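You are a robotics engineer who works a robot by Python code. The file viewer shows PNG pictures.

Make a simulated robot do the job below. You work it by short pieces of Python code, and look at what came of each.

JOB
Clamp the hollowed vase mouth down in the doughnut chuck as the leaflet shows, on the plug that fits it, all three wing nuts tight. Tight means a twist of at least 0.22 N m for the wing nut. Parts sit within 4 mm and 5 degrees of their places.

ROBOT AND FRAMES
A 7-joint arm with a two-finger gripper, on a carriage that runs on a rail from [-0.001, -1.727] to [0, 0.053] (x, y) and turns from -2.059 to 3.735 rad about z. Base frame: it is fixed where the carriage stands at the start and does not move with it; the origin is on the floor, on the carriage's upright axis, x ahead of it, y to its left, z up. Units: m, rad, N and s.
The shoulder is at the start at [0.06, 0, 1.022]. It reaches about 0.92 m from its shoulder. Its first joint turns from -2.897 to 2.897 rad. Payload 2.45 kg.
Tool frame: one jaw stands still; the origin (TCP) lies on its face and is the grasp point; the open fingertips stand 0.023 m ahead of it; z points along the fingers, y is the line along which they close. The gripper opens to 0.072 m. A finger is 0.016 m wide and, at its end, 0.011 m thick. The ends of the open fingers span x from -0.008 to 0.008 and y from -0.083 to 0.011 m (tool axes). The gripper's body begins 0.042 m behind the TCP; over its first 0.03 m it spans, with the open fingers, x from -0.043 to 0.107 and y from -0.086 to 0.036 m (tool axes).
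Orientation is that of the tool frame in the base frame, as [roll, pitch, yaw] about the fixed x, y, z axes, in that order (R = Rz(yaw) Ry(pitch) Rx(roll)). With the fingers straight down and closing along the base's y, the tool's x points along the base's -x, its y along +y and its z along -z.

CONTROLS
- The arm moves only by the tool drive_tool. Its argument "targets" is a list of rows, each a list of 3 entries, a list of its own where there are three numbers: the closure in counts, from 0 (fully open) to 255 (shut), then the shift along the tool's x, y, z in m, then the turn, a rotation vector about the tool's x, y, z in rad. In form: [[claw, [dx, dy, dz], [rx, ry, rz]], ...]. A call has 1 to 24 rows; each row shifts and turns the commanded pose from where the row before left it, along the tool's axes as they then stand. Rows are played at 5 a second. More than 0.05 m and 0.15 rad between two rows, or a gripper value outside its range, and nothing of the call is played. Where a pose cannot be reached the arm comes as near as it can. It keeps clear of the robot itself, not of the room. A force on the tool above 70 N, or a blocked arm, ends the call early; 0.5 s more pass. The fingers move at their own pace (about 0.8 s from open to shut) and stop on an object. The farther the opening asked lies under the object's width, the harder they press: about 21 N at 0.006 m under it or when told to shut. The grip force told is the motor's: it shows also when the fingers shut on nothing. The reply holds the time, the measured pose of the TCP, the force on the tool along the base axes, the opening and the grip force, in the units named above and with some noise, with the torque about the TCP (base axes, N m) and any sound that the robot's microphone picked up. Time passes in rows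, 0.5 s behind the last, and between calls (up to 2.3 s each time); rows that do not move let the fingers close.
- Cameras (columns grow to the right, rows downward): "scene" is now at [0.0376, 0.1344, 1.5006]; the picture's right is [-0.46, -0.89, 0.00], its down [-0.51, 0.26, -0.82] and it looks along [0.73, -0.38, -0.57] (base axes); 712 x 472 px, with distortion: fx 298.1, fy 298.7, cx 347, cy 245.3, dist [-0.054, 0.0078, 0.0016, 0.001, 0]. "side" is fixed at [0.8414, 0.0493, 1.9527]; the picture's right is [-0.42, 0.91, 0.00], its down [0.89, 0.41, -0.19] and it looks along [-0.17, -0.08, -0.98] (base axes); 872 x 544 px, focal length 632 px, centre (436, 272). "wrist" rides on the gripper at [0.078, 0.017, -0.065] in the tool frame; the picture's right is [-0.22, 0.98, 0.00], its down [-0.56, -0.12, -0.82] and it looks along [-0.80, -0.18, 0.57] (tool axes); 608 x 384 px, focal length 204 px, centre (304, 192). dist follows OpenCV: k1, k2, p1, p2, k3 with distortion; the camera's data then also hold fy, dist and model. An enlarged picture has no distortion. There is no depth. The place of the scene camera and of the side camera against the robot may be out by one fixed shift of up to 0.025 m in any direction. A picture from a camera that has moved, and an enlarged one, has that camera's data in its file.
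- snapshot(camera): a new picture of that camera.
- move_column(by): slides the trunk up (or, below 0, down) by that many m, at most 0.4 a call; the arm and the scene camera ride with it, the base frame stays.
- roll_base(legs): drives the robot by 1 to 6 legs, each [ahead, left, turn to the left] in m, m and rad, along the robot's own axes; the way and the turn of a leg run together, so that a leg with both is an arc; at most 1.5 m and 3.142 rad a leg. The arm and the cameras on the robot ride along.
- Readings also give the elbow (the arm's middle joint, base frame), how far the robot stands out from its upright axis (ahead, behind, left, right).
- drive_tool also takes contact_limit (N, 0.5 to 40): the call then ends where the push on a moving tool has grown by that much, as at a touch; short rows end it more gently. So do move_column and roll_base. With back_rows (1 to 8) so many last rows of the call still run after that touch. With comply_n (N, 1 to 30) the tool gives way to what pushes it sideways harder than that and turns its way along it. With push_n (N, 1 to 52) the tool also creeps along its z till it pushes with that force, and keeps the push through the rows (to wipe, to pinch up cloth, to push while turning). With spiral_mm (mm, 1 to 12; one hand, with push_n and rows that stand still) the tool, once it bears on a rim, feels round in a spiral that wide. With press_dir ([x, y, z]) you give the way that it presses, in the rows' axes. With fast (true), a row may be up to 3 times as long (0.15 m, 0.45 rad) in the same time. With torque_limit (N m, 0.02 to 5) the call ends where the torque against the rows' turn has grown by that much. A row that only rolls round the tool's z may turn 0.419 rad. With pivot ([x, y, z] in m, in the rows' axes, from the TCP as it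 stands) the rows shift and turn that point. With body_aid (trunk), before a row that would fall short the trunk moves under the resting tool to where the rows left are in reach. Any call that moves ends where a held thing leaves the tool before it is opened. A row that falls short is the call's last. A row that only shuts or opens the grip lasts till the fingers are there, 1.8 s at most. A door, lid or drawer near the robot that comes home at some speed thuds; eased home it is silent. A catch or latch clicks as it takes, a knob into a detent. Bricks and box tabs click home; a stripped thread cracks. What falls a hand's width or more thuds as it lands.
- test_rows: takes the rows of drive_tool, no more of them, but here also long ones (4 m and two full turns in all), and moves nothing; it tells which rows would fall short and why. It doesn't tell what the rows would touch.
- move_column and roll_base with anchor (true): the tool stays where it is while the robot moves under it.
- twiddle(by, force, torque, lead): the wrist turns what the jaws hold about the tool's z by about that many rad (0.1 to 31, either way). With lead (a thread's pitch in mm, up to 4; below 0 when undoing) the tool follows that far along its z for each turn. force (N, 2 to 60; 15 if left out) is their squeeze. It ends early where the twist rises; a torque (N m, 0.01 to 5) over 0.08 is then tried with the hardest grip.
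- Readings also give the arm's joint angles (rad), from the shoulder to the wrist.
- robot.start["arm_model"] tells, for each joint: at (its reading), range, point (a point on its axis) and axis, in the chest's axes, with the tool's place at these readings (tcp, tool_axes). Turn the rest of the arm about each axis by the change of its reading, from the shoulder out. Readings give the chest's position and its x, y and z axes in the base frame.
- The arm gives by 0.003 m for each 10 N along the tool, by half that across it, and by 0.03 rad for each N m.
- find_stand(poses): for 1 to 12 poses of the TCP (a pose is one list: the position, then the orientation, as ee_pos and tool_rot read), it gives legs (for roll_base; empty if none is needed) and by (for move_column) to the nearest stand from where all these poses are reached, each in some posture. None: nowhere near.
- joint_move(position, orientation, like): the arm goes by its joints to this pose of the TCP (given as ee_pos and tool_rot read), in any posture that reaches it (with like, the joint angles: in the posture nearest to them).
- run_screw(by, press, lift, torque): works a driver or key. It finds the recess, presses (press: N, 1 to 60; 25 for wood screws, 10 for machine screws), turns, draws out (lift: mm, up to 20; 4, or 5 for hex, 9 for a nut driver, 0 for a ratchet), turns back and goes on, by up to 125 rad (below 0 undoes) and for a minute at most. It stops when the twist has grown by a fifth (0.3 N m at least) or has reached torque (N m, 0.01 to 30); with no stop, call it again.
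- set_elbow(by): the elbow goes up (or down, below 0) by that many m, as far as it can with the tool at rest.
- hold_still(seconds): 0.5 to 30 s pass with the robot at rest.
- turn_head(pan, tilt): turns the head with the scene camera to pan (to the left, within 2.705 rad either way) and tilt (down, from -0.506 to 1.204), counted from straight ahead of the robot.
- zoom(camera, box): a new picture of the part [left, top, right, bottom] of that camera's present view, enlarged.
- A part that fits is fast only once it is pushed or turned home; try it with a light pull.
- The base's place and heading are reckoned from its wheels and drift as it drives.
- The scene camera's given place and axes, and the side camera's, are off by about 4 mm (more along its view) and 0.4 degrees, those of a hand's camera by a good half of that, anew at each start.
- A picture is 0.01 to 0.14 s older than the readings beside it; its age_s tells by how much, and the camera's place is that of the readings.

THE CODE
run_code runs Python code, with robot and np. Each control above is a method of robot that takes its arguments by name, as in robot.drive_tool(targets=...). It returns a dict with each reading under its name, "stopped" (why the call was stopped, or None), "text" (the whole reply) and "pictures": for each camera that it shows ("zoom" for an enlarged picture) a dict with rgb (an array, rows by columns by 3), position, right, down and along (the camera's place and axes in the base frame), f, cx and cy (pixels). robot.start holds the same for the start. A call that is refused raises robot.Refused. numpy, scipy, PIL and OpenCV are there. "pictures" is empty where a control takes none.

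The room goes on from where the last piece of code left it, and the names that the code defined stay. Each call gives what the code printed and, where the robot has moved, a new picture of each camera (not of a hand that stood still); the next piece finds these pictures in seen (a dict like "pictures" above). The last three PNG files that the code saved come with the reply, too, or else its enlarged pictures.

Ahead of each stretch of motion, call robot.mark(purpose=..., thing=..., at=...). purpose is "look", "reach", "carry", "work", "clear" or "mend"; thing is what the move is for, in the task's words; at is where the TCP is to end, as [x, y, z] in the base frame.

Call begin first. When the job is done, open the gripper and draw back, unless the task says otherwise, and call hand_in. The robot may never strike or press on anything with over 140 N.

Request:
begin()

```text
The code runs in /workdir/runs/start0.
t: 0.0
ee_pos: [0.4326, 0.175, 1.2159]
tool_rot: [-3.14, -0.001, -3.141]
wrist_force: [0.2, 0.0, 0.3]
wrist_torque: [-0.03, 0.01, -0.01]
opening: 0.0722
gripper_force: 0.0
joint angles: [-0.428, 0.117, 0.014, 1.644, -0.499, 1.655, -0.056]
elbow: [0.1369, 0.037, 1.4209]
trunk travel left (down, up): [-0.505, 0.085]
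robot x, y, heading: [-0.0057, 0.0009, -0.0]
stands out: [0.477, 0.228, 0.263, 1.937]
chest position: [-0.0005, -0.0009, 1.0226]
chest axes: [[1.0, 0.0, 0.0], [0.0, 1.0, 0.0], [0.0, 0.0, 1.0]]
head pan, tilt: [-0.475, 0.606]
at 0 s; pictures: scene, wrist, side
```

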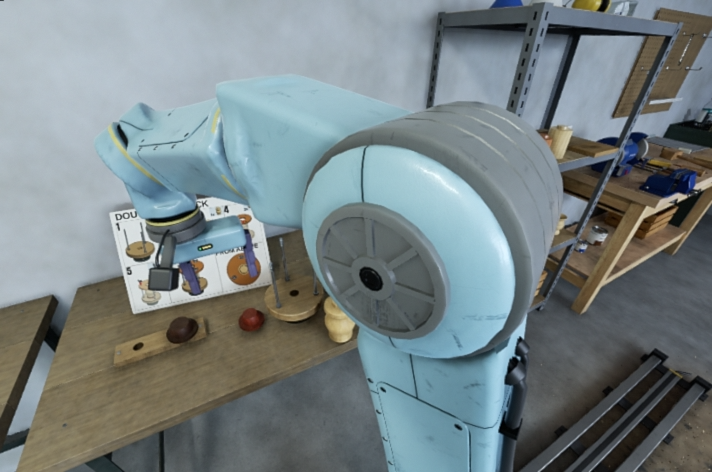

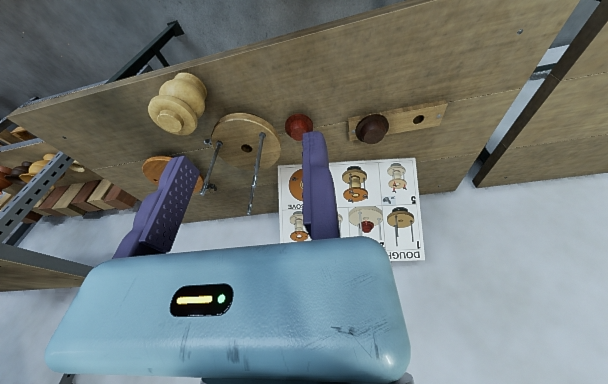

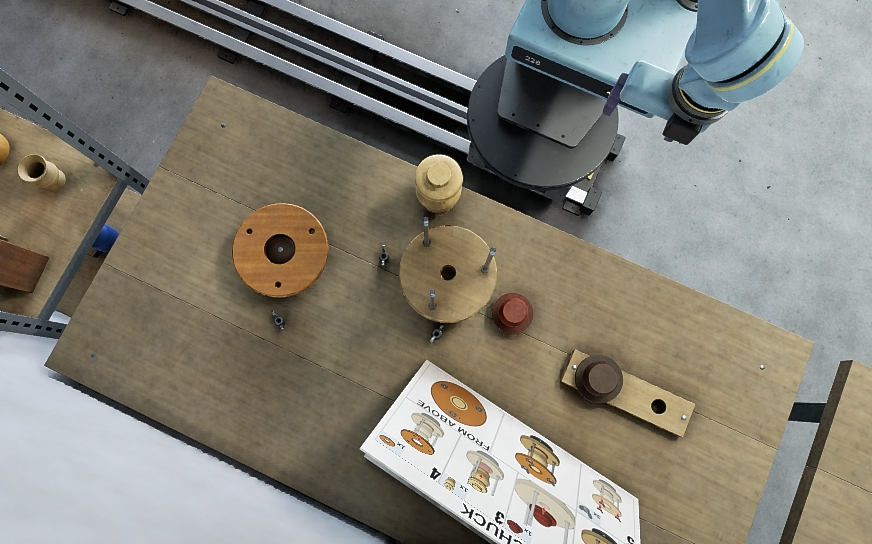

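```python
from PIL import Image
import json
print(robot.start.keys())
print(robot.start['arm_model'])
for k,v in robot.start['pictures'].items():
    print(k,{a:b for a,b in v.items() if a!='rgb'})
def sv(p,name,rot=0):
    im=Image.fromarray(p['rgb'])
    if rot: im=im.rotate(rot,expand=True)
    im.save(name)
z1=robot.zoom(camera='wrist',box=[270,150,435,270])['pictures']['zoom']; sv(z1,'a.png',180)
z2=robot.zoom(camera='side',box=[350,350,650,544])['pictures']['zoom']; sv(z2,'b.png',180)
z3=robot.zoom(camera='scene',box=[100,190,290,320])['pictures']['zoom']; sv(z3,'c.png')
print({a:b for a,b in z1.items() if a!='rgb'}, z1['rgb'].shape)
```

```text
dict_keys(['stopped', 'text', 't', 'ee_pos', 'tool_rot', 'wrist_force', 'wrist_torque', 'opening', 'gripper_force', 'joint angles', 'elbow', 'trunk travel left (down, up)', 'robot x, y, heading', 'stands out', 'chest position', 'chest axes', 'head pan, tilt', 'pictures', 'arm_model'])
{'at': [-0.42691, 0.11659, 0.01396, 1.64323, -0.49951, 1.65387, -0.05672], 'range': [[-2.86234, 2.86234], [-1.46608, 2.05949], [-2.56563, 2.56563], [0.03491, 2.56563], [-2.86234, 2.86234], [-2.86234, 2.86234], [-3.00197, 3.00197]], 'point': [[0.06, 0.0, -0.1684], [0.06, 0.0, 0.0], [0.0729, 0.0059, 0.1209], [0.1374, 0.0358, 0.3987], [0.236, 0.0823, 0.4168], [0.4318, 0.1747, 0.3754], [0.4318, 0.1747, 0.3054]], 'axis': [[0.0, 0.0, -1.0], [-0.4141, 0.9102, 0.0], [0.1059, 0.0482, 0.9932], [-0.4266, 0.9044, 0.0016], [0.8882, 0.4193, -0.1879], [0.0492, 0.8645, -0.5002], [0.0001, 0.0, -1.0]], 'slides': [False, False, False, False, False, False, False], 'tcp': [0.4318, 0.1747, 0.1938], 'tool_axes': [[-1.0, 0.0001, -0.0001], [0.0001, 1.0, 0.0], [0.0001, 0.0, -1.0]]}
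scene {'position': array([0.0376, 0.1344, 1.5006]), 'right': array([-0.4576, -0.8891,  0.    ]), 'down': array([-0.5064,  0.2607, -0.8219]), 'along': array([ 0.7308, -0.3762, -0.5696]), 'f': 298.1, 'cx': 347.0, 'cy': 245.3, 'fy': 298.7, 'dist': array([-0.054 ,  0.0078,  0.0016,  0.001 ,  0.    ]), 'model': 'radial', 'age_s': 0.049}
wrist {'position': array([0.3548, 0.1916, 1.2801]), 'right': array([2.183e-01, 9.759e-01, 8.000e-04]), 'down': array([ 0.5589, -0.1258,  0.8196]), 'along': array([ 0.8   , -0.1784, -0.5729]), 'f': 203.8, 'cx': 304.0, 'cy': 192.0, 'age_s': 0.019}
side {'position': array([0.8414, 0.0493, 1.9527]), 'right': array([-0.418 ,  0.9084,  0.    ]), 'down': array([ 0.8926,  0.4107, -0.1862]), 'along': array([-0.1691, -0.0778, -0.9825]), 'f': 632.2, 'cx': 436.0, 'cy': 272.0, 'age_s': 0.096}
{'position': array([0.3548, 0.1916, 1.2801]), 'right': array([2.183e-01, 9.759e-01, 8.000e-04]), 'down': array([ 0.5589, -0.1258,  0.8196]), 'along': array([ 0.8   , -0.1784, -0.5729]), 'f': 652.3, 'cx': 148.8, 'cy': 134.4, 'age_s': 0.019} (384, 608, 3)
at 0 s; pictures: a.png, b.png, c.png
```

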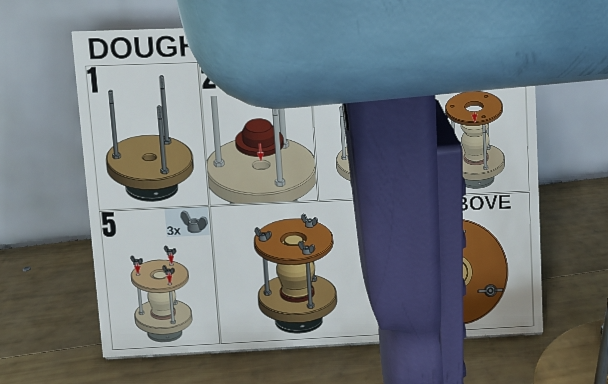

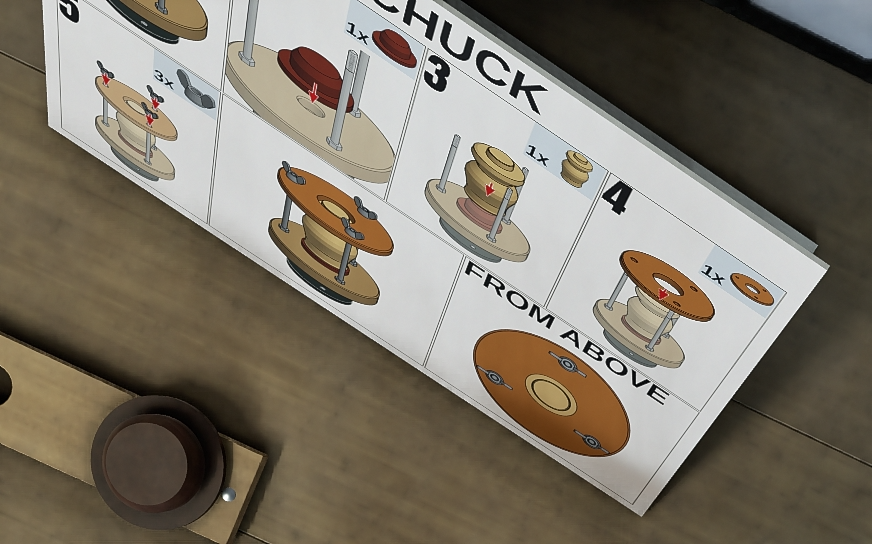

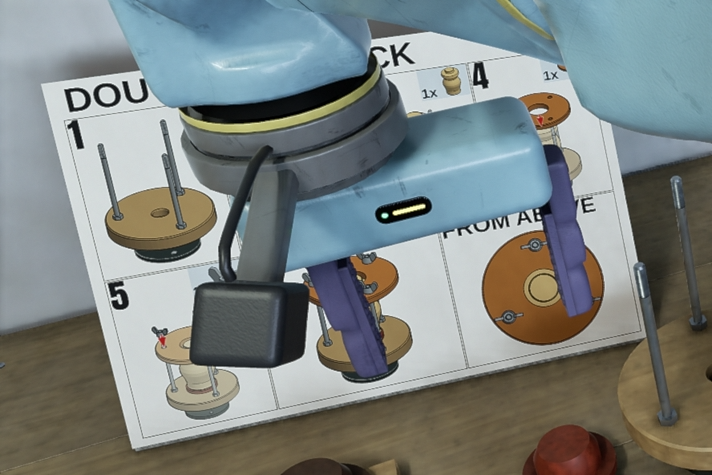

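```python
def zm(cam,box,name=None,rot=0):
    p=robot.zoom(camera=cam,box=box)['pictures']['zoom']
    if name: sv(p,name,rot)
    return p
S1=zm('side',[360,205,570,350],'a.png')
S2=zm('side',[200,195,420,345],'b.png')
S3=zm('side',[480,280,710,440],'c.png')
for p in (S1,S2,S3): print(p['f'],p['cx'],p['cy'],p['rgb'].shape)
```

```text
2371.8 327.2 251.4 (544, 872, 3)
2292.7 893.0 279.3 (544, 872, 3)
2149.4 -104.6 -27.2 (544, 872, 3)
at 0 s; pictures: a.png, b.png, c.png
```

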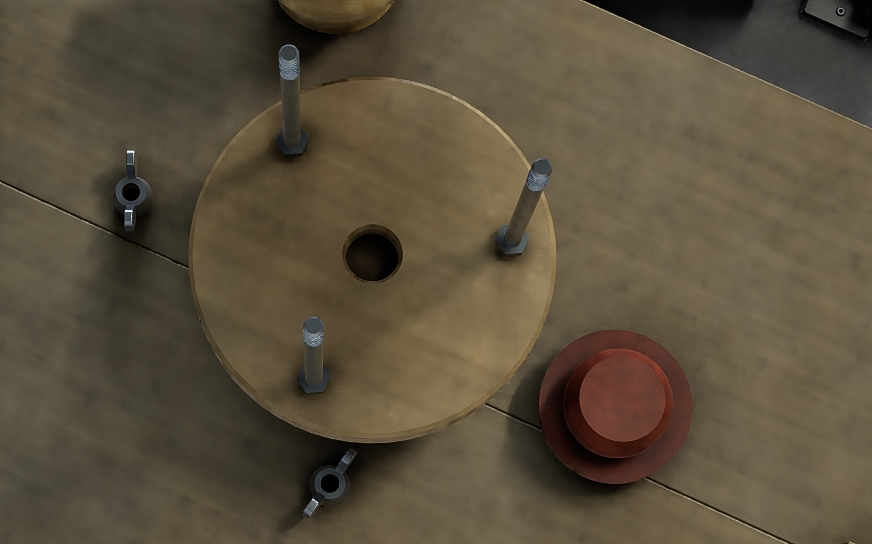

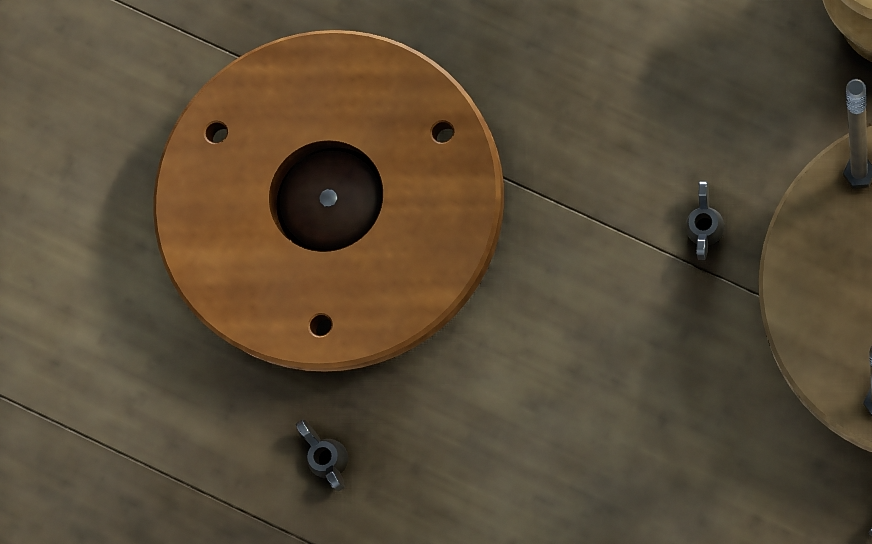

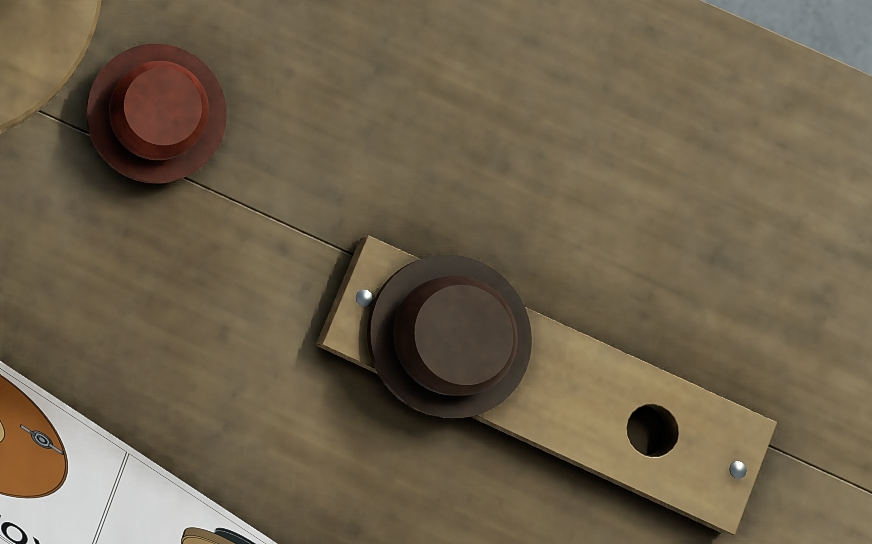

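```python
S4=zm('side',[370,135,515,226],'a.png')
W1=zm('wrist',[130,60,330,220],'b.png',180)
C1=zm('scene',[225,225,385,355],'c.png')
for p in (S4,W1,C1): print(p['f'],p['cx'],p['cy'],p['rgb'].shape)
```

```text
3779.2 397.1 819.0 (544, 872, 3)
489.2 481.6 316.8 (384, 608, 3)
1075.1 510.6 74.1 (475, 712, 3)
at 0 s; pictures: a.png, b.png, c.png
```

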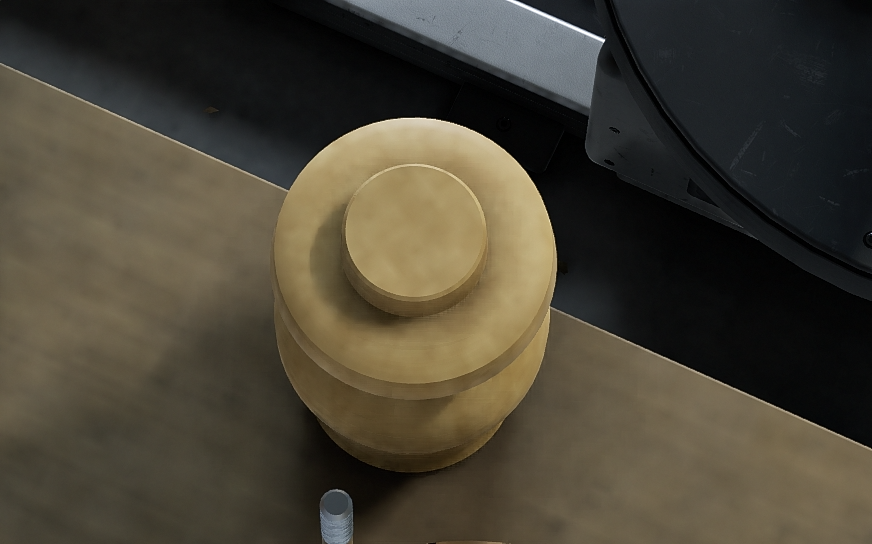

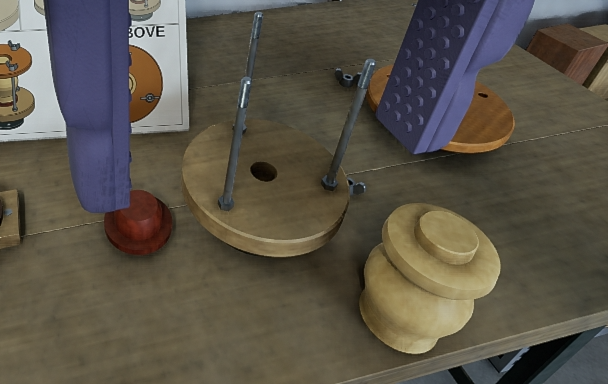

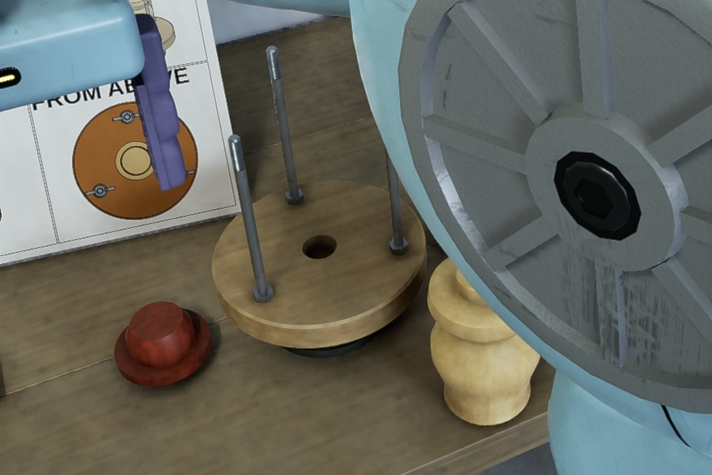

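```python
import cv2
from scipy.spatial.transform import Rotation as Rot
from scipy.optimize import least_squares
def ray(p,u,v):
    d=p['along']+p['right']*(u-p['cx'])/p['f']+p['down']*(v-p['cy'])/p.get('fy',p['f'])
    return np.array(p['position'],float),d/np.linalg.norm(d)
def proj(p,X,off=np.zeros(3)):
    X=np.atleast_2d(X)-(p['position']+off)
    z=X@p['along']
    return np.stack([p['cx']+p['f']*(X@p['right'])/z,p['cy']+p.get('fy',p['f'])*(X@p['down'])/z],-1)
def tri(obs):
    A=np.zeros((3,3));b=np.zeros(3);R=[]
    for p,u,v in obs:
        o,d=ray(p,u,v);M=np.eye(3)-np.outer(d,d);A+=M;b+=M@o;R.append((o,M))
    X=np.linalg.solve(A,b)
    return X,[round(float(np.linalg.norm(M@(X-o))),4) for o,M in R]
def onz(p,u,v,z):
    o,d=ray(p,u,v);return o+d*(z-o[2])/d[2]
np.set_printoptions(precision=4,suppress=True)
W2=zm('wrist',[195,105,296,169],'a.png')
W3=zm('wrist',[180,150,281,220],'b.png')
W4=zm('wrist',[125,68,235,140],'c.png')
```

```text
at 0 s; pictures: a.png, b.png, c.png
```

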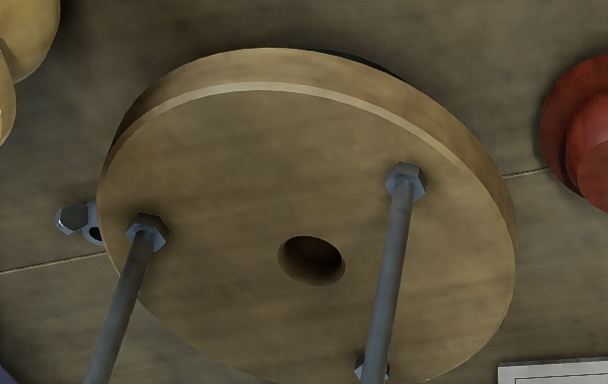

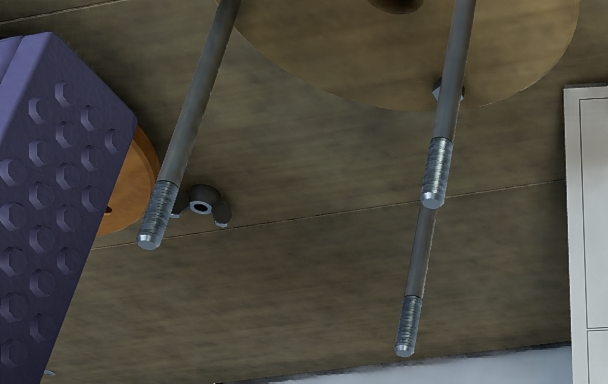

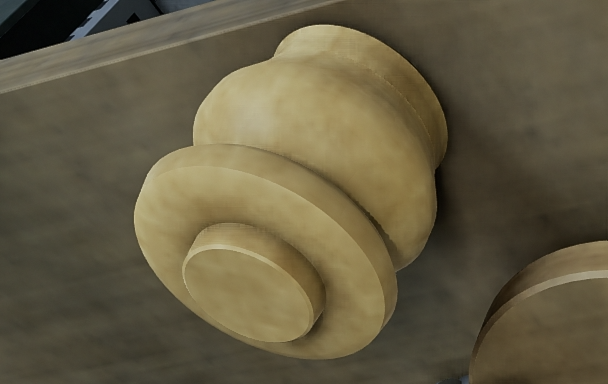

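```python
pts={'A':[(S1,289,52),(W3,148,243)],'B':[(S1,542,166),(W3,431,203),(C1,234,138)],'C':[(S1,313,325),(W3,404,352),(C1,271,48)],
'H':[(S1,372.5,253),(W2,311,261),(C1,319.5,246.5)],'V':[(S4,415,231),(W4,247,295)],'P':[(S1,622,398),(C1,156,320)]}
for k,o in pts.items():
    print(k,*tri(o))
    if len(o)==3:
        print('   sw',*tri(o[:2]),' sc',*tri([o[0],o[2]]),' wc',*tri(o[1:]))
S5=zm('side',[585,55,730,146],'a.png')
C2=zm('scene',[150,220,270,300],'b.png')
W5=zm('wrist',[280,90,455,160],'c.png')
```

```text
A [ 0.6234 -0.0669  1.0626] [0.0009, 0.0009]
B [0.6226 0.0397 1.0609] [0.0003, 0.002, 0.002]
   sw [0.6232 0.0395 1.0628] [0.0004, 0.0004]  sc [0.6224 0.04   1.0587] [0.0001, 0.0001]  wc [0.6198 0.0405 1.063 ] [0.0019, 0.0019]
C [ 0.7159 -0.0141  1.0608] [0.0003, 0.0012, 0.0013]
   sw [ 0.7162 -0.0143  1.0619] [0.0, 0.0]  sc [ 0.7159 -0.014   1.0594] [0.0004, 0.0004]  wc [ 0.7124 -0.0126  1.063 ] [0.0011, 0.0011]
H [ 0.6546 -0.0148  0.913 ] [0.0004, 0.0035, 0.0033]
   sw [ 0.6552 -0.0145  0.9174] [0.0005, 0.0005]  sc [ 0.654  -0.0145  0.9091] [0.0001, 0.0001]  wc [ 0.6561 -0.0157  0.9114] [0.0034, 0.0034]
V [ 0.5234 -0.0913  0.973 ] [0.0007, 0.0007]
P [0.6628 0.1149 0.8822] [0.0005, 0.0005]
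at 0 s; pictures: a.png, b.png, c.png
```

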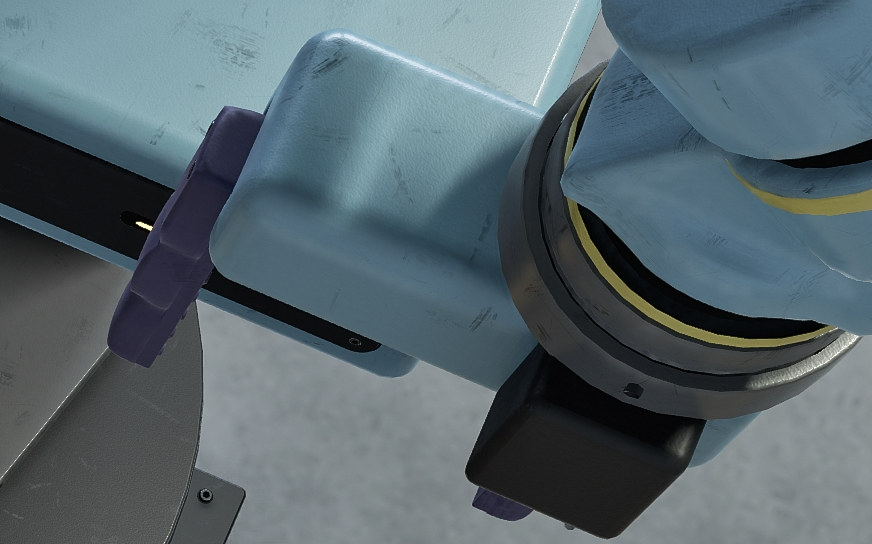

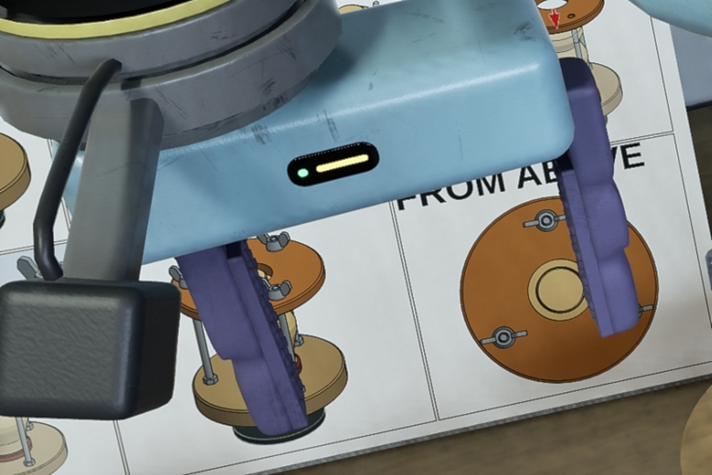

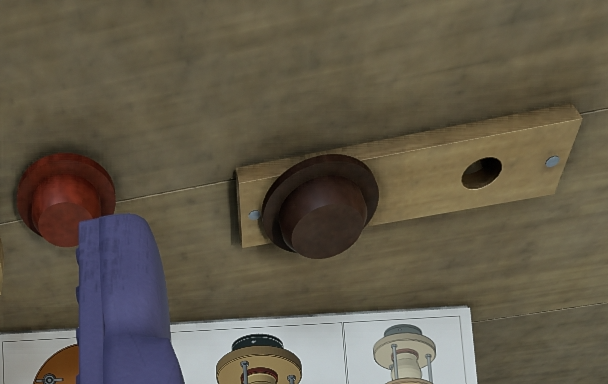

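```python
def Rtool(r): return Rot.from_euler('xyz',r['tool_rot']).as_matrix()
st=robot.start
def fingerpts(r):
    R=Rtool(r);p=np.array(r['ee_pos']);o=r['opening']
    L=[]
    for y0,y1 in ((0,0.011),(-o-0.011,-o)):
        L.append([p+R@np.array([x,y,0.023]) for x,y in ((-.008,y0),(.008,y0),(.008,y1),(-.008,y1))])
    return np.array(L)
def draw(p,polys,name,off=np.zeros(3),col=(0,255,0),scale=1,closed=True):
    im=np.ascontiguousarray(p['rgb'].copy())
    if scale!=1: im=cv2.resize(im,None,fx=scale,fy=scale,interpolation=cv2.INTER_CUBIC)
    for P in polys:
        uv=proj(p,P,off)*scale
        if len(uv)==1: cv2.circle(im,tuple(np.round(uv[0]).astype(int)),2,col,-1)
        else: cv2.polylines(im,[np.round((uv-0.5)*16).astype(np.int32)],closed,col,1,cv2.LINE_AA,4)
    Image.fromarray(im).save(name)
draw(S5,fingerpts(st),'a.png');draw(C2,fingerpts(st),'b.png')
W6=zm('wrist',[150,110,350,236]);draw(W6,fingerpts(st),'c.png')
```

```text
at 0 s; pictures: a.png, b.png, c.png
```

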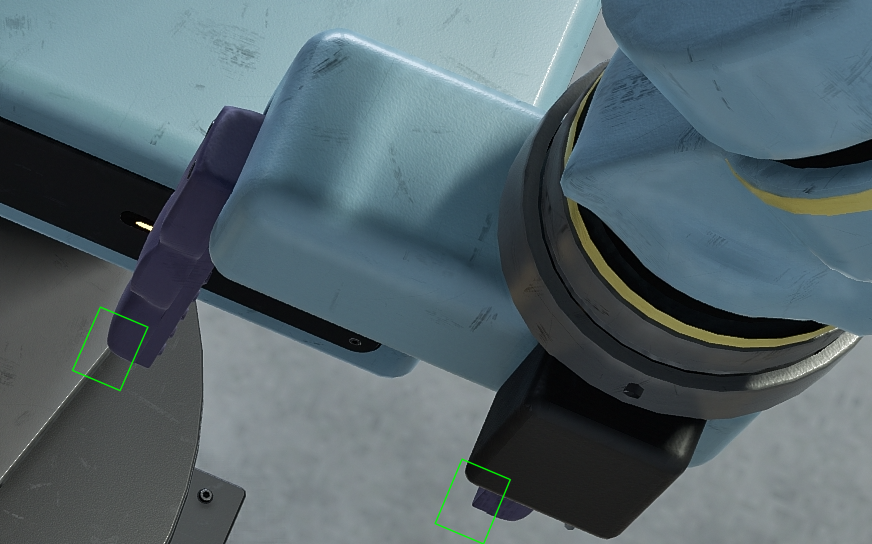

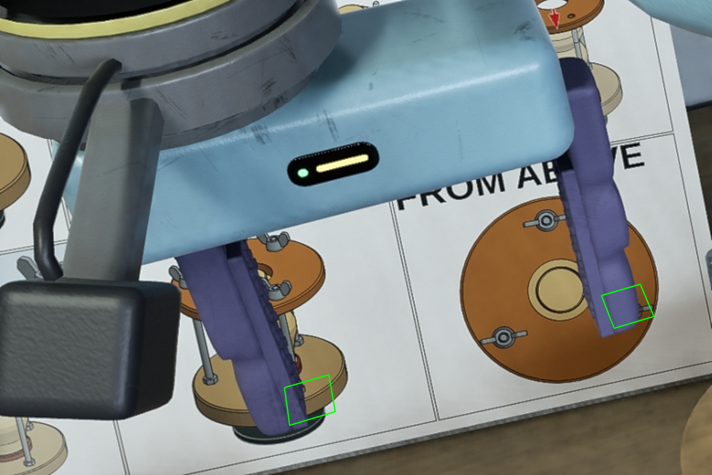

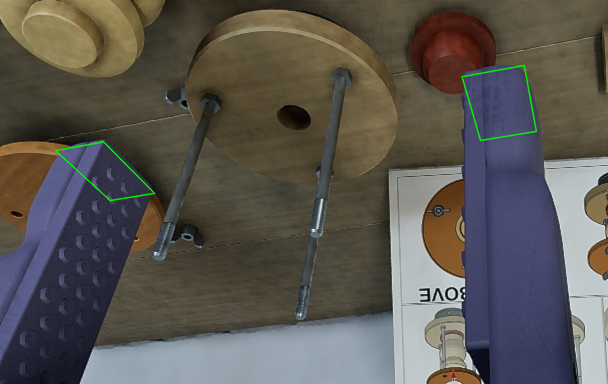

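```python
C3=zm('scene',[80,150,290,300],'a.png')
S6=zm('side',[590,0,830,150],'b.png')
C4=zm('scene',[105,295,225,375],'c.png')
```

```text
at 0 s; pictures: a.png, b.png, c.png
```

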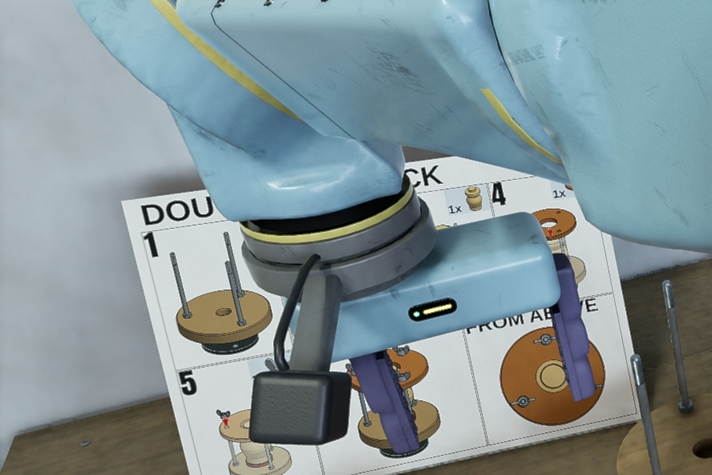

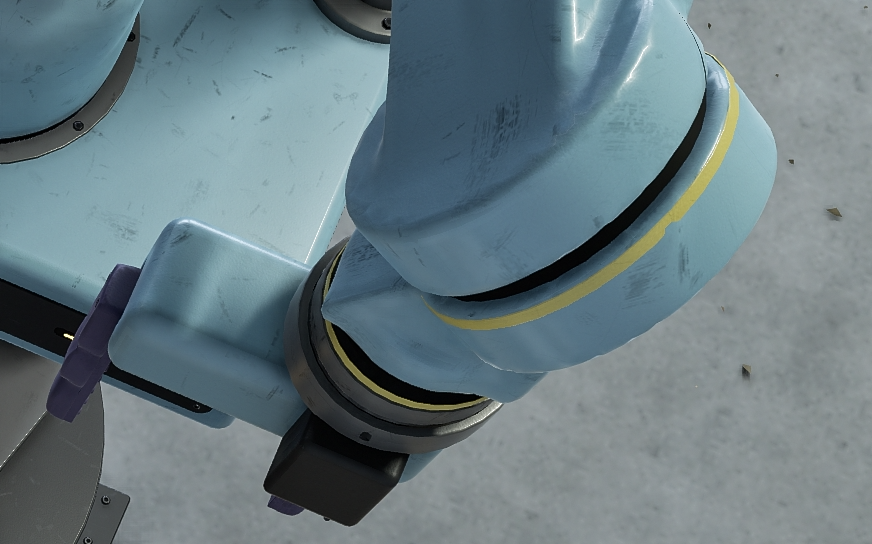

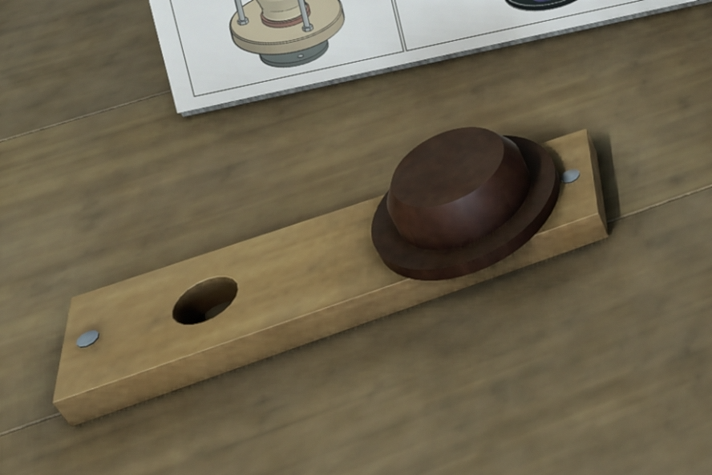

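```python
for p in (S1,S2,S3,S4,S5,S6): p['cam']='side'
for p in (W1,W2,W3,W4,W5,W6): p['cam']='wrist'
for p in (C1,C2,C3,C4): p['cam']='scene'
def zm(cam,box,name=None,rot=0):
    p=robot.zoom(camera=cam,box=[float(b) for b in box])['pictures']['zoom'];p['cam']=cam
    if name: sv(p,name,rot)
    return p
W7=zm('wrist',[160,265,261,329],'a.png')
W8=zm('wrist',[470,0,571,64],'b.png')
W9=zm('wrist',[15,100,116,164],'c.png')
S7=zm('side',[700,320,845,411]);S8=zm('side',[150,65,295,156])
def blob(p,u,v,r=12):
    g=p['rgb'].astype(float);s=g[...,2]-0.8*g[...,0]
    u0,v0=int(u-r),int(v-r);w=s[v0:v0+2*r,u0:u0+2*r];w=w-np.median(w);w=(w>0.4*w.max())
    ys,xs=np.nonzero(w);return xs.mean()+u0+.5,ys.mean()+v0+.5,len(xs)
s0=st['pictures']['side']
for p,(u,v) in ((S7,(762,367)),(S8,(222,126))):
    uv=proj(p,onz(s0,u,v,0.85))[0];print(uv,blob(p,*uv,r=30))
```

```text
[373.1026 281.1983] (np.float64(375.0098684210526), np.float64(283.76480263157896), 608)
[433.1323 364.835 ] (np.float64(440.5851063829787), np.float64(360.66170212765957), 470)
at 0 s; pictures: a.png, b.png, c.png
```

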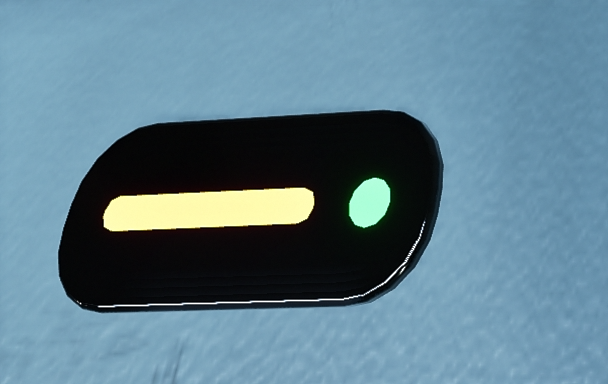

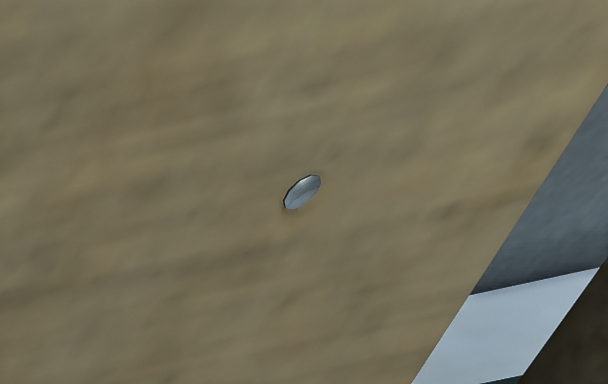

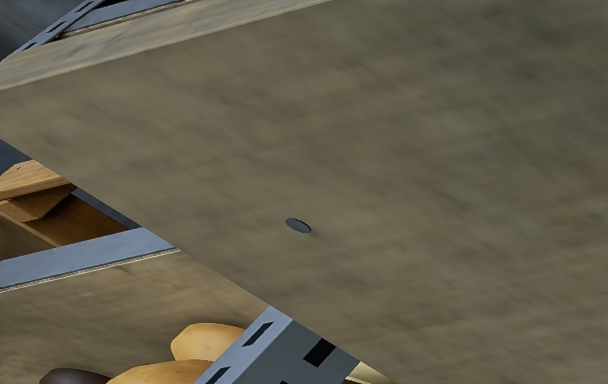

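```python
pts.update({'r1':[(S3,364,298),(W5,254,215.5),(C4,571,176)],'r2':[(S3,738,469),(W5,552,162),(C4,87.5,338.5)],
'rh':[(S3,652.5,430),(W5,481.5,173),(C4,205.5,301)],'D':[(S3,465,335),(W5,325,230),(C4,447,166)],
'led':[(C2,302.5,173),(W7,369.5,202.5)],'t1':[(S7,375,283.5),(W8,302,192)],'t2':[(S8,440,361),(W9,298.5,225.5)]})
R0=Rtool(st);p0=np.array(st['ee_pos'])
known=[(S5,149,367,p0+R0@np.array([-.008,-.0727,.023])),(S5,472,505,p0+R0@np.array([-.008,0.0005,.023])),
(C2,601,336,p0+R0@np.array([.008,-.0727,.023])),(C2,307,428,p0+R0@np.array([.008,0.0005,.023])),
(W6,104,141,p0+R0@np.array([.008,-.0727,.023])),(W6,462,75,p0+R0@np.array([.008,0.0005,.023]))]
CAL=np.zeros(21)
def fix(p,c=None):
    c=CAL if c is None else c
    M=np.stack([p['right'],p['down'],p['along']],1);q=dict(p)
    i={'side':3,'scene':9,'wrist':15}[p['cam']]
    q['position']=p['position']+M@c[i:i+3]+(c[:3] if i<15 else 0)
    M=M@Rot.from_rotvec(c[i+3:i+6]).as_matrix()
    q['right'],q['down'],q['along']=M.T
    return q
def ba(extra=None,verbose=True):
    global CAL,X
    names=[k for k in pts if len(pts[k])>1]
    x0=np.r_[CAL,np.concatenate([tri([(fix(p),u,v) for p,u,v in pts[k]])[0] for k in names])]
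    sig=np.r_[[.012]*3,.003,.003,.005,[.005]*3,.003,.003,.005,[.005]*3,.0015,.0015,.0025,[.003]*3]
    def res(x,rep=False):
        c=x[:21];P=dict(zip(names,x[21:].reshape(-1,3)));r=[c/sig];cache={}
        def one(p,u,v,Q,s0,nm):
            if id(p) not in cache: cache[id(p)]=fix(p,c)
            q=cache[id(p)];d=(Q-q['position'])@q['along']
            e=(proj(q,Q)[0]-[u,v])*d/p['f']
            if rep and np.linalg.norm(e)>0.0008: print('  res',nm,p['cam'],e*1000)
            return e/np.hypot(s0,0.8*d/p['f'])
        for k in names:
            for p,u,v in pts[k]: r.append(one(p,u,v,P[k],0.0003,k))
        for p,u,v,Q in known: r.append(one(p,u,v,Q,0.0008,'known'))
        r.append(np.array([P['A'][2]-P['B'][2],P['A'][2]-P['C'][2],P['t1'][2]-P['t2'][2],P['r1'][2]-P['r2'][2],*((P['A']+P['B']+P['C'])/3-P['H'])[:2]])/0.0002)
        if extra: r.append(extra(P))
        return np.concatenate(r)
    s=least_squares(res,x0,loss='soft_l1',x_scale=0.003)
    CAL=s.x[:21];X=dict(zip(names,s.x[21:].reshape(-1,3)))
    cov=np.linalg.inv(s.jac.T@s.jac);sd=np.sqrt(np.diag(cov))
    if verbose:
        res(s.x,True);print('cost',s.cost);print(CAL.reshape(-1,3))
        for k,e in zip(names,sd[21:].reshape(-1,3)): print(k,X[k],e)
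ba()
```

```text
res D wrist [1.276  1.2984]
cost 9.292414169334265
[[ 0.0077 -0.0035 -0.0087]
 [ 0.0011  0.0003  0.0008]
 [ 0.0048  0.0012 -0.0026]
 [ 0.0008 -0.0006  0.0032]
 [ 0.0053 -0.0021  0.0031]
 [ 0.0004  0.0009 -0.0016]
 [ 0.0017 -0.0001  0.0048]]
A [ 0.6272 -0.0704  1.0588] [0.0013 0.0013 0.0013]
B [0.6274 0.0364 1.0588] [0.0012 0.0009 0.0013]
C [ 0.7202 -0.0171  1.0588] [0.0017 0.0012 0.0013]
H [ 0.6583 -0.0171  0.912 ] [0.0014 0.0011 0.0022]
V [ 0.5259 -0.0956  0.9661] [0.0011 0.0015 0.0017]
P [0.6667 0.1104 0.886 ] [0.0016 0.001  0.0025]
r1 [0.7086 0.2412 0.8607] [0.0019 0.0012 0.0026]
r2 [0.7085 0.44   0.8607] [0.002  0.0021 0.0026]
rh [0.7083 0.3955 0.8596] [0.002  0.0019 0.0026]
D [0.7085 0.2866 0.8914] [0.0019 0.0013 0.0025]
led [0.4102 0.1563 1.2735] [0.0012 0.0006 0.0007]
t1 [0.5694 0.5394 0.8428] [0.0016 0.0027 0.0027]
t2 [ 0.5684 -0.5163  0.8428] [0.002  0.0041 0.0027]
at 0 s; pictures: none, as the robot has not moved
```

```python
def circ(c,r,z=None,n=72,R=np.eye(3)):
    a=np.linspace(0,2*np.pi,n,endpoint=False);c=np.array([c[0],c[1],c[2] if z is None else z])
    return c+np.stack([r*np.cos(a),r*np.sin(a),0*a],1)@R.T
def dia(p,a,b,z):
    A=onz(fix(p),*a,z);B=onz(fix(p),*b,z);return round(np.linalg.norm(A-B),4),(A+B)/2
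print('red top',dia(S1,(580,398),(665,398),.886),'boss',dia(S1,(564,402),(672,402),.868),'flange',dia(S1,(539,406),(693,406),.861))
print('dark top',dia(S3,(415,335),(515,335),.891),'boss',dia(S3,(394,335),(518,335),.872),'flange',dia(S3,(371,336),(532,336),.866))
print('hole',dia(S1,(342.5,253),(403,253),.912),'plate',dia(S1,(189,258),(557,258),.910))
print('tenon',dia(S4,(343,232),(488,232),.965),'foot',dia(S4,(273,252),(557,252),.951),'mouth',dia(S4,(316,400),(506,400),.845))
print('ring',dia(S2,(157,200),(504,200),.90),dia(S2,(269,196),(383,196),.90),dia(S2,(310,325),(332,325),.90))
print('nut span',dia(S1,(131,150),(130,231),.86),'hub',dia(S1,(114,193),(153,193),.845),dia(S1,(116,192),(147,192),.853),'bore',dia(S1,(122,192),(140,192),.853),'wing',dia(S1,(126,158),(135,158),.86))
print('rod',dia(S1,(279,62),(300,62),1.05))
def toolmodel(r):
    R=Rtool(r);p=np.array(r['ee_pos'])
    L=[circ((0,0,-.072),.043),circ((0,0,-.083),.043),circ((0,0,-.097),.038)]
    for z in(-.042,-.072): L.append(np.array([[-.022,-.076,z],[.022,-.076,z],[.022,.036,z],[-.022,.036,z]]))
    L.append(np.array([[0.078,0.017,-0.065]]))
    return [p+l@R.T for l in L]+list(fingerpts(r))
draw(fix(C3),toolmodel(st),'a.png',scale=1.5);draw(fix(S6),toolmodel(st),'b.png',scale=1.3)
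C5=zm('scene',[280,275,399,354])
V=X['V']
draw(fix(C5),[circ(V,.0195,.966),circ(V,.039,.951),circ(V,.039,.939),circ(V,.039,.90),circ(V,.031,.843)],'c.png',scale=1.5)
```

```text
red top (np.float64(0.0382), array([0.6667, 0.1105, 0.886 ])) boss (np.float64(0.0493), array([0.6661, 0.1104, 0.868 ])) flange (np.float64(0.0707), array([0.667 , 0.1107, 0.861 ]))
dark top (np.float64(0.0483), array([0.7085, 0.287 , 0.891 ])) boss (np.float64(0.061), array([0.7079, 0.2873, 0.872 ])) flange (np.float64(0.0796), array([0.7085, 0.2868, 0.866 ]))
hole (np.float64(0.0268), array([ 0.6583, -0.0173,  0.912 ])) plate (np.float64(0.1632), array([ 0.66  , -0.0163,  0.91  ]))
tenon (np.float64(0.0394), array([ 0.5259, -0.0954,  0.965 ])) foot (np.float64(0.0782), array([ 0.5266, -0.0951,  0.951 ])) mouth (np.float64(0.0575), array([ 0.5353, -0.0917,  0.845 ]))
ring (np.float64(0.1618), array([ 0.7402, -0.2907,  0.9   ])) (np.float64(0.0532), array([ 0.7393, -0.2935,  0.9   ])) (np.float64(0.0101), array([ 0.7945, -0.2673,  0.9   ]))
nut span (np.float64(0.0388), array([ 0.6692, -0.1357,  0.86  ])) hub (np.float64(0.0185), array([ 0.6673, -0.1364,  0.845 ])) (np.float64(0.0146), array([ 0.6686, -0.1361,  0.853 ])) bore (np.float64(0.0085), array([ 0.6687, -0.1363,  0.853 ])) wing (np.float64(0.0042), array([ 0.6552, -0.1424,  0.86  ]))
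rod (np.float64(0.0082), array([ 0.6286, -0.0697,  1.05  ]))
at 0 s; pictures: a.png, b.png, c.png
```

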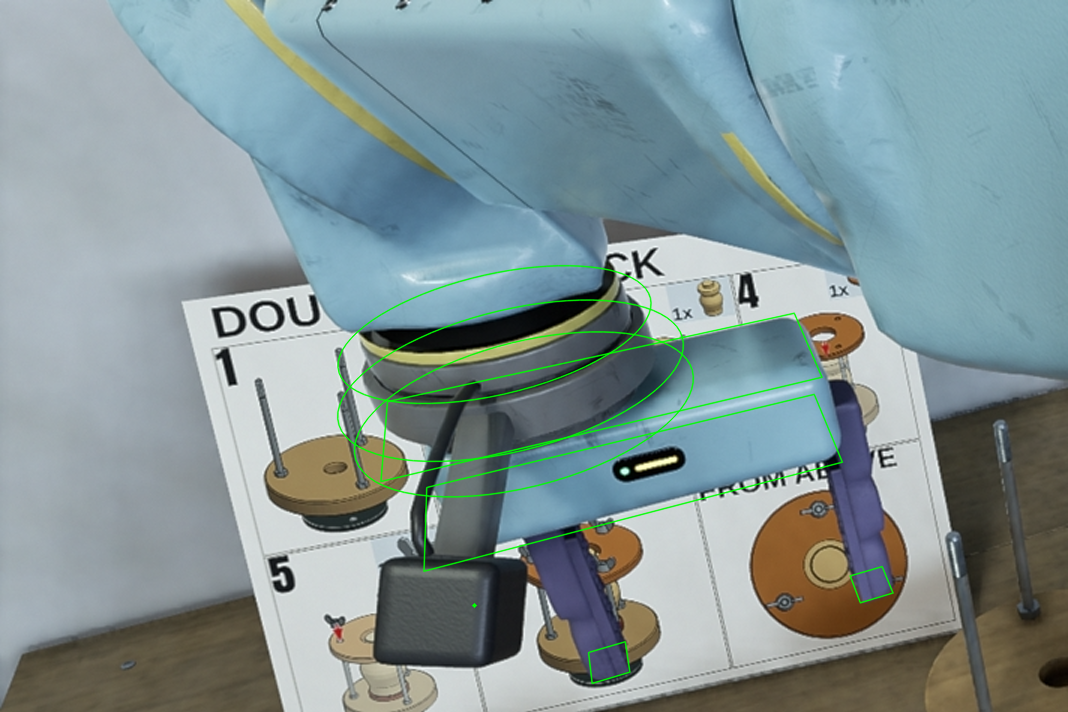

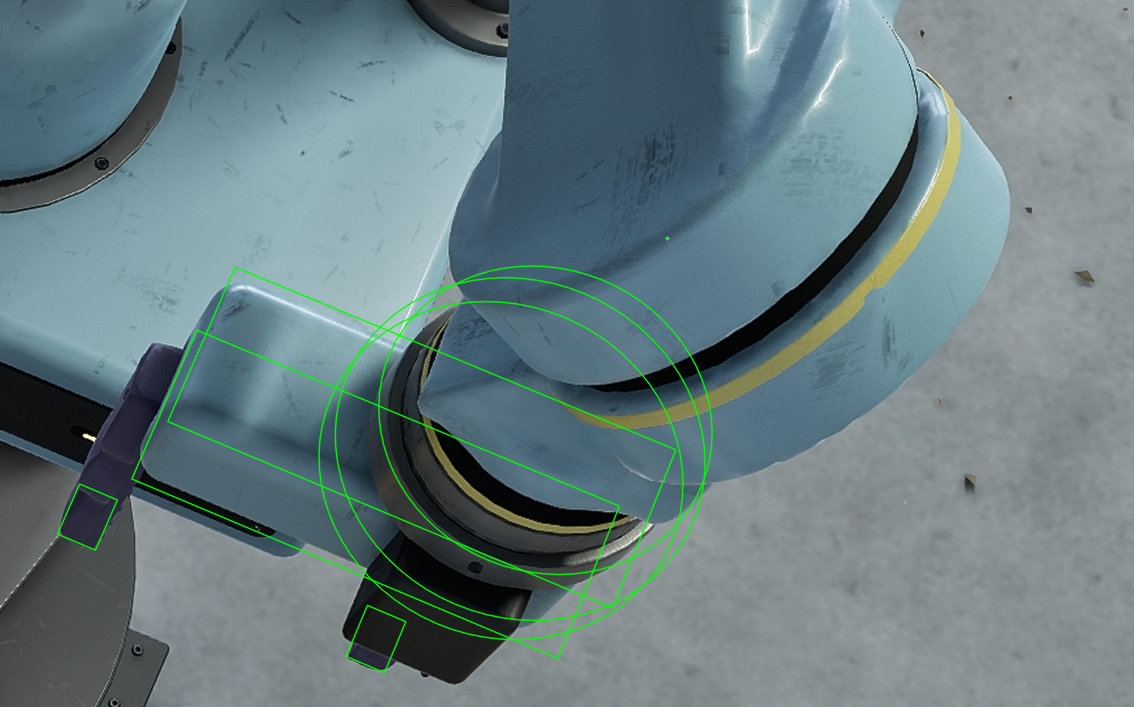

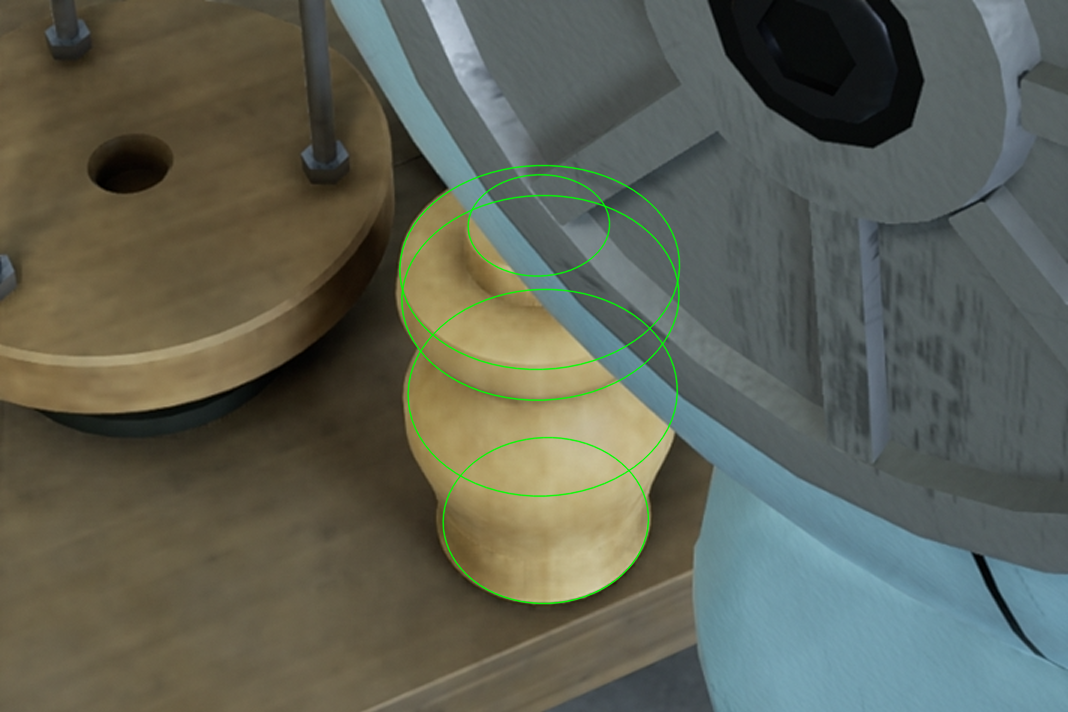

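```python
C6=zm('scene',[195,280,314,359]);W10=zm('wrist',[250,95,351,159])
P=X['P']
pm=[circ(P,.019,.886),circ(P,.0247,.874),circ(P,.0247,.862),circ(P,.035,.862),circ(P,.035,.856)]
def crop(name,box,s):
    im=Image.open(name).crop(box);im.resize((int(im.width*s),int(im.height*s)),Image.BICUBIC).save(name)
draw(fix(C6),pm,'a.png',scale=3);crop('a.png',(650,400,1450,1050),1)
im=(255*(C6['rgb']/255.)**0.55).astype(np.uint8);Image.fromarray(im).save('b.png');crop('b.png',(217,133,483,350),3)
s0['cam']='side';w0=st['pictures']['wrist'];w0['cam']='wrist'
print('leaflet bottom right',tri([(fix(s0),427.5,360.5),(fix(W3),564,88)]))
print('leaflet bottom left',tri([(fix(C4),177,114),(fix(W5),470,308)]))
print('leaflet top right',[onz(fix(s0),360,449,z) for z in (1.0,1.03,1.06)])
print('leaflet top left',tri([(fix(C3),121,201),(fix(w0),425,260)]))
for n,(p,u,v) in {'n1':(S1,131,192),'n2':(S1,330,483.5),'n3':(S2,323,456)}.items(): print(n,onz(fix(p),u,v,.854))
print('n3',tri([(fix(S2),323,456),(fix(W3),200.5,207.5)]),'n1',tri([(fix(S1),131,192),(fix(W2),96,234)]))
```

```text
leaflet bottom right (array([0.8012, 0.01  , 0.8478]), [0.0009, 0.0009])
leaflet bottom left (array([0.8645, 0.4237, 0.8451]), [0.0006, 0.0006])
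leaflet top right [array([ 0.9636, -0.019 ,  1.    ]), array([ 0.96  , -0.0169,  1.03  ]), array([ 0.9563, -0.0148,  1.06  ])]
leaflet top left (array([1.0029, 0.3994, 1.1084]), [0.0002, 0.0002])
n1 [ 0.6689 -0.1361  0.854 ]
n2 [0.7539 0.0063 0.854 ]
n3 [ 0.848 -0.251  0.854]
n3 (array([ 0.8478, -0.2508,  0.8558]), [0.0004, 0.0004]) n1 (array([ 0.6686, -0.1365,  0.8547]), [0.0006, 0.0006])
at 0 s; pictures: a.png, b.png
```

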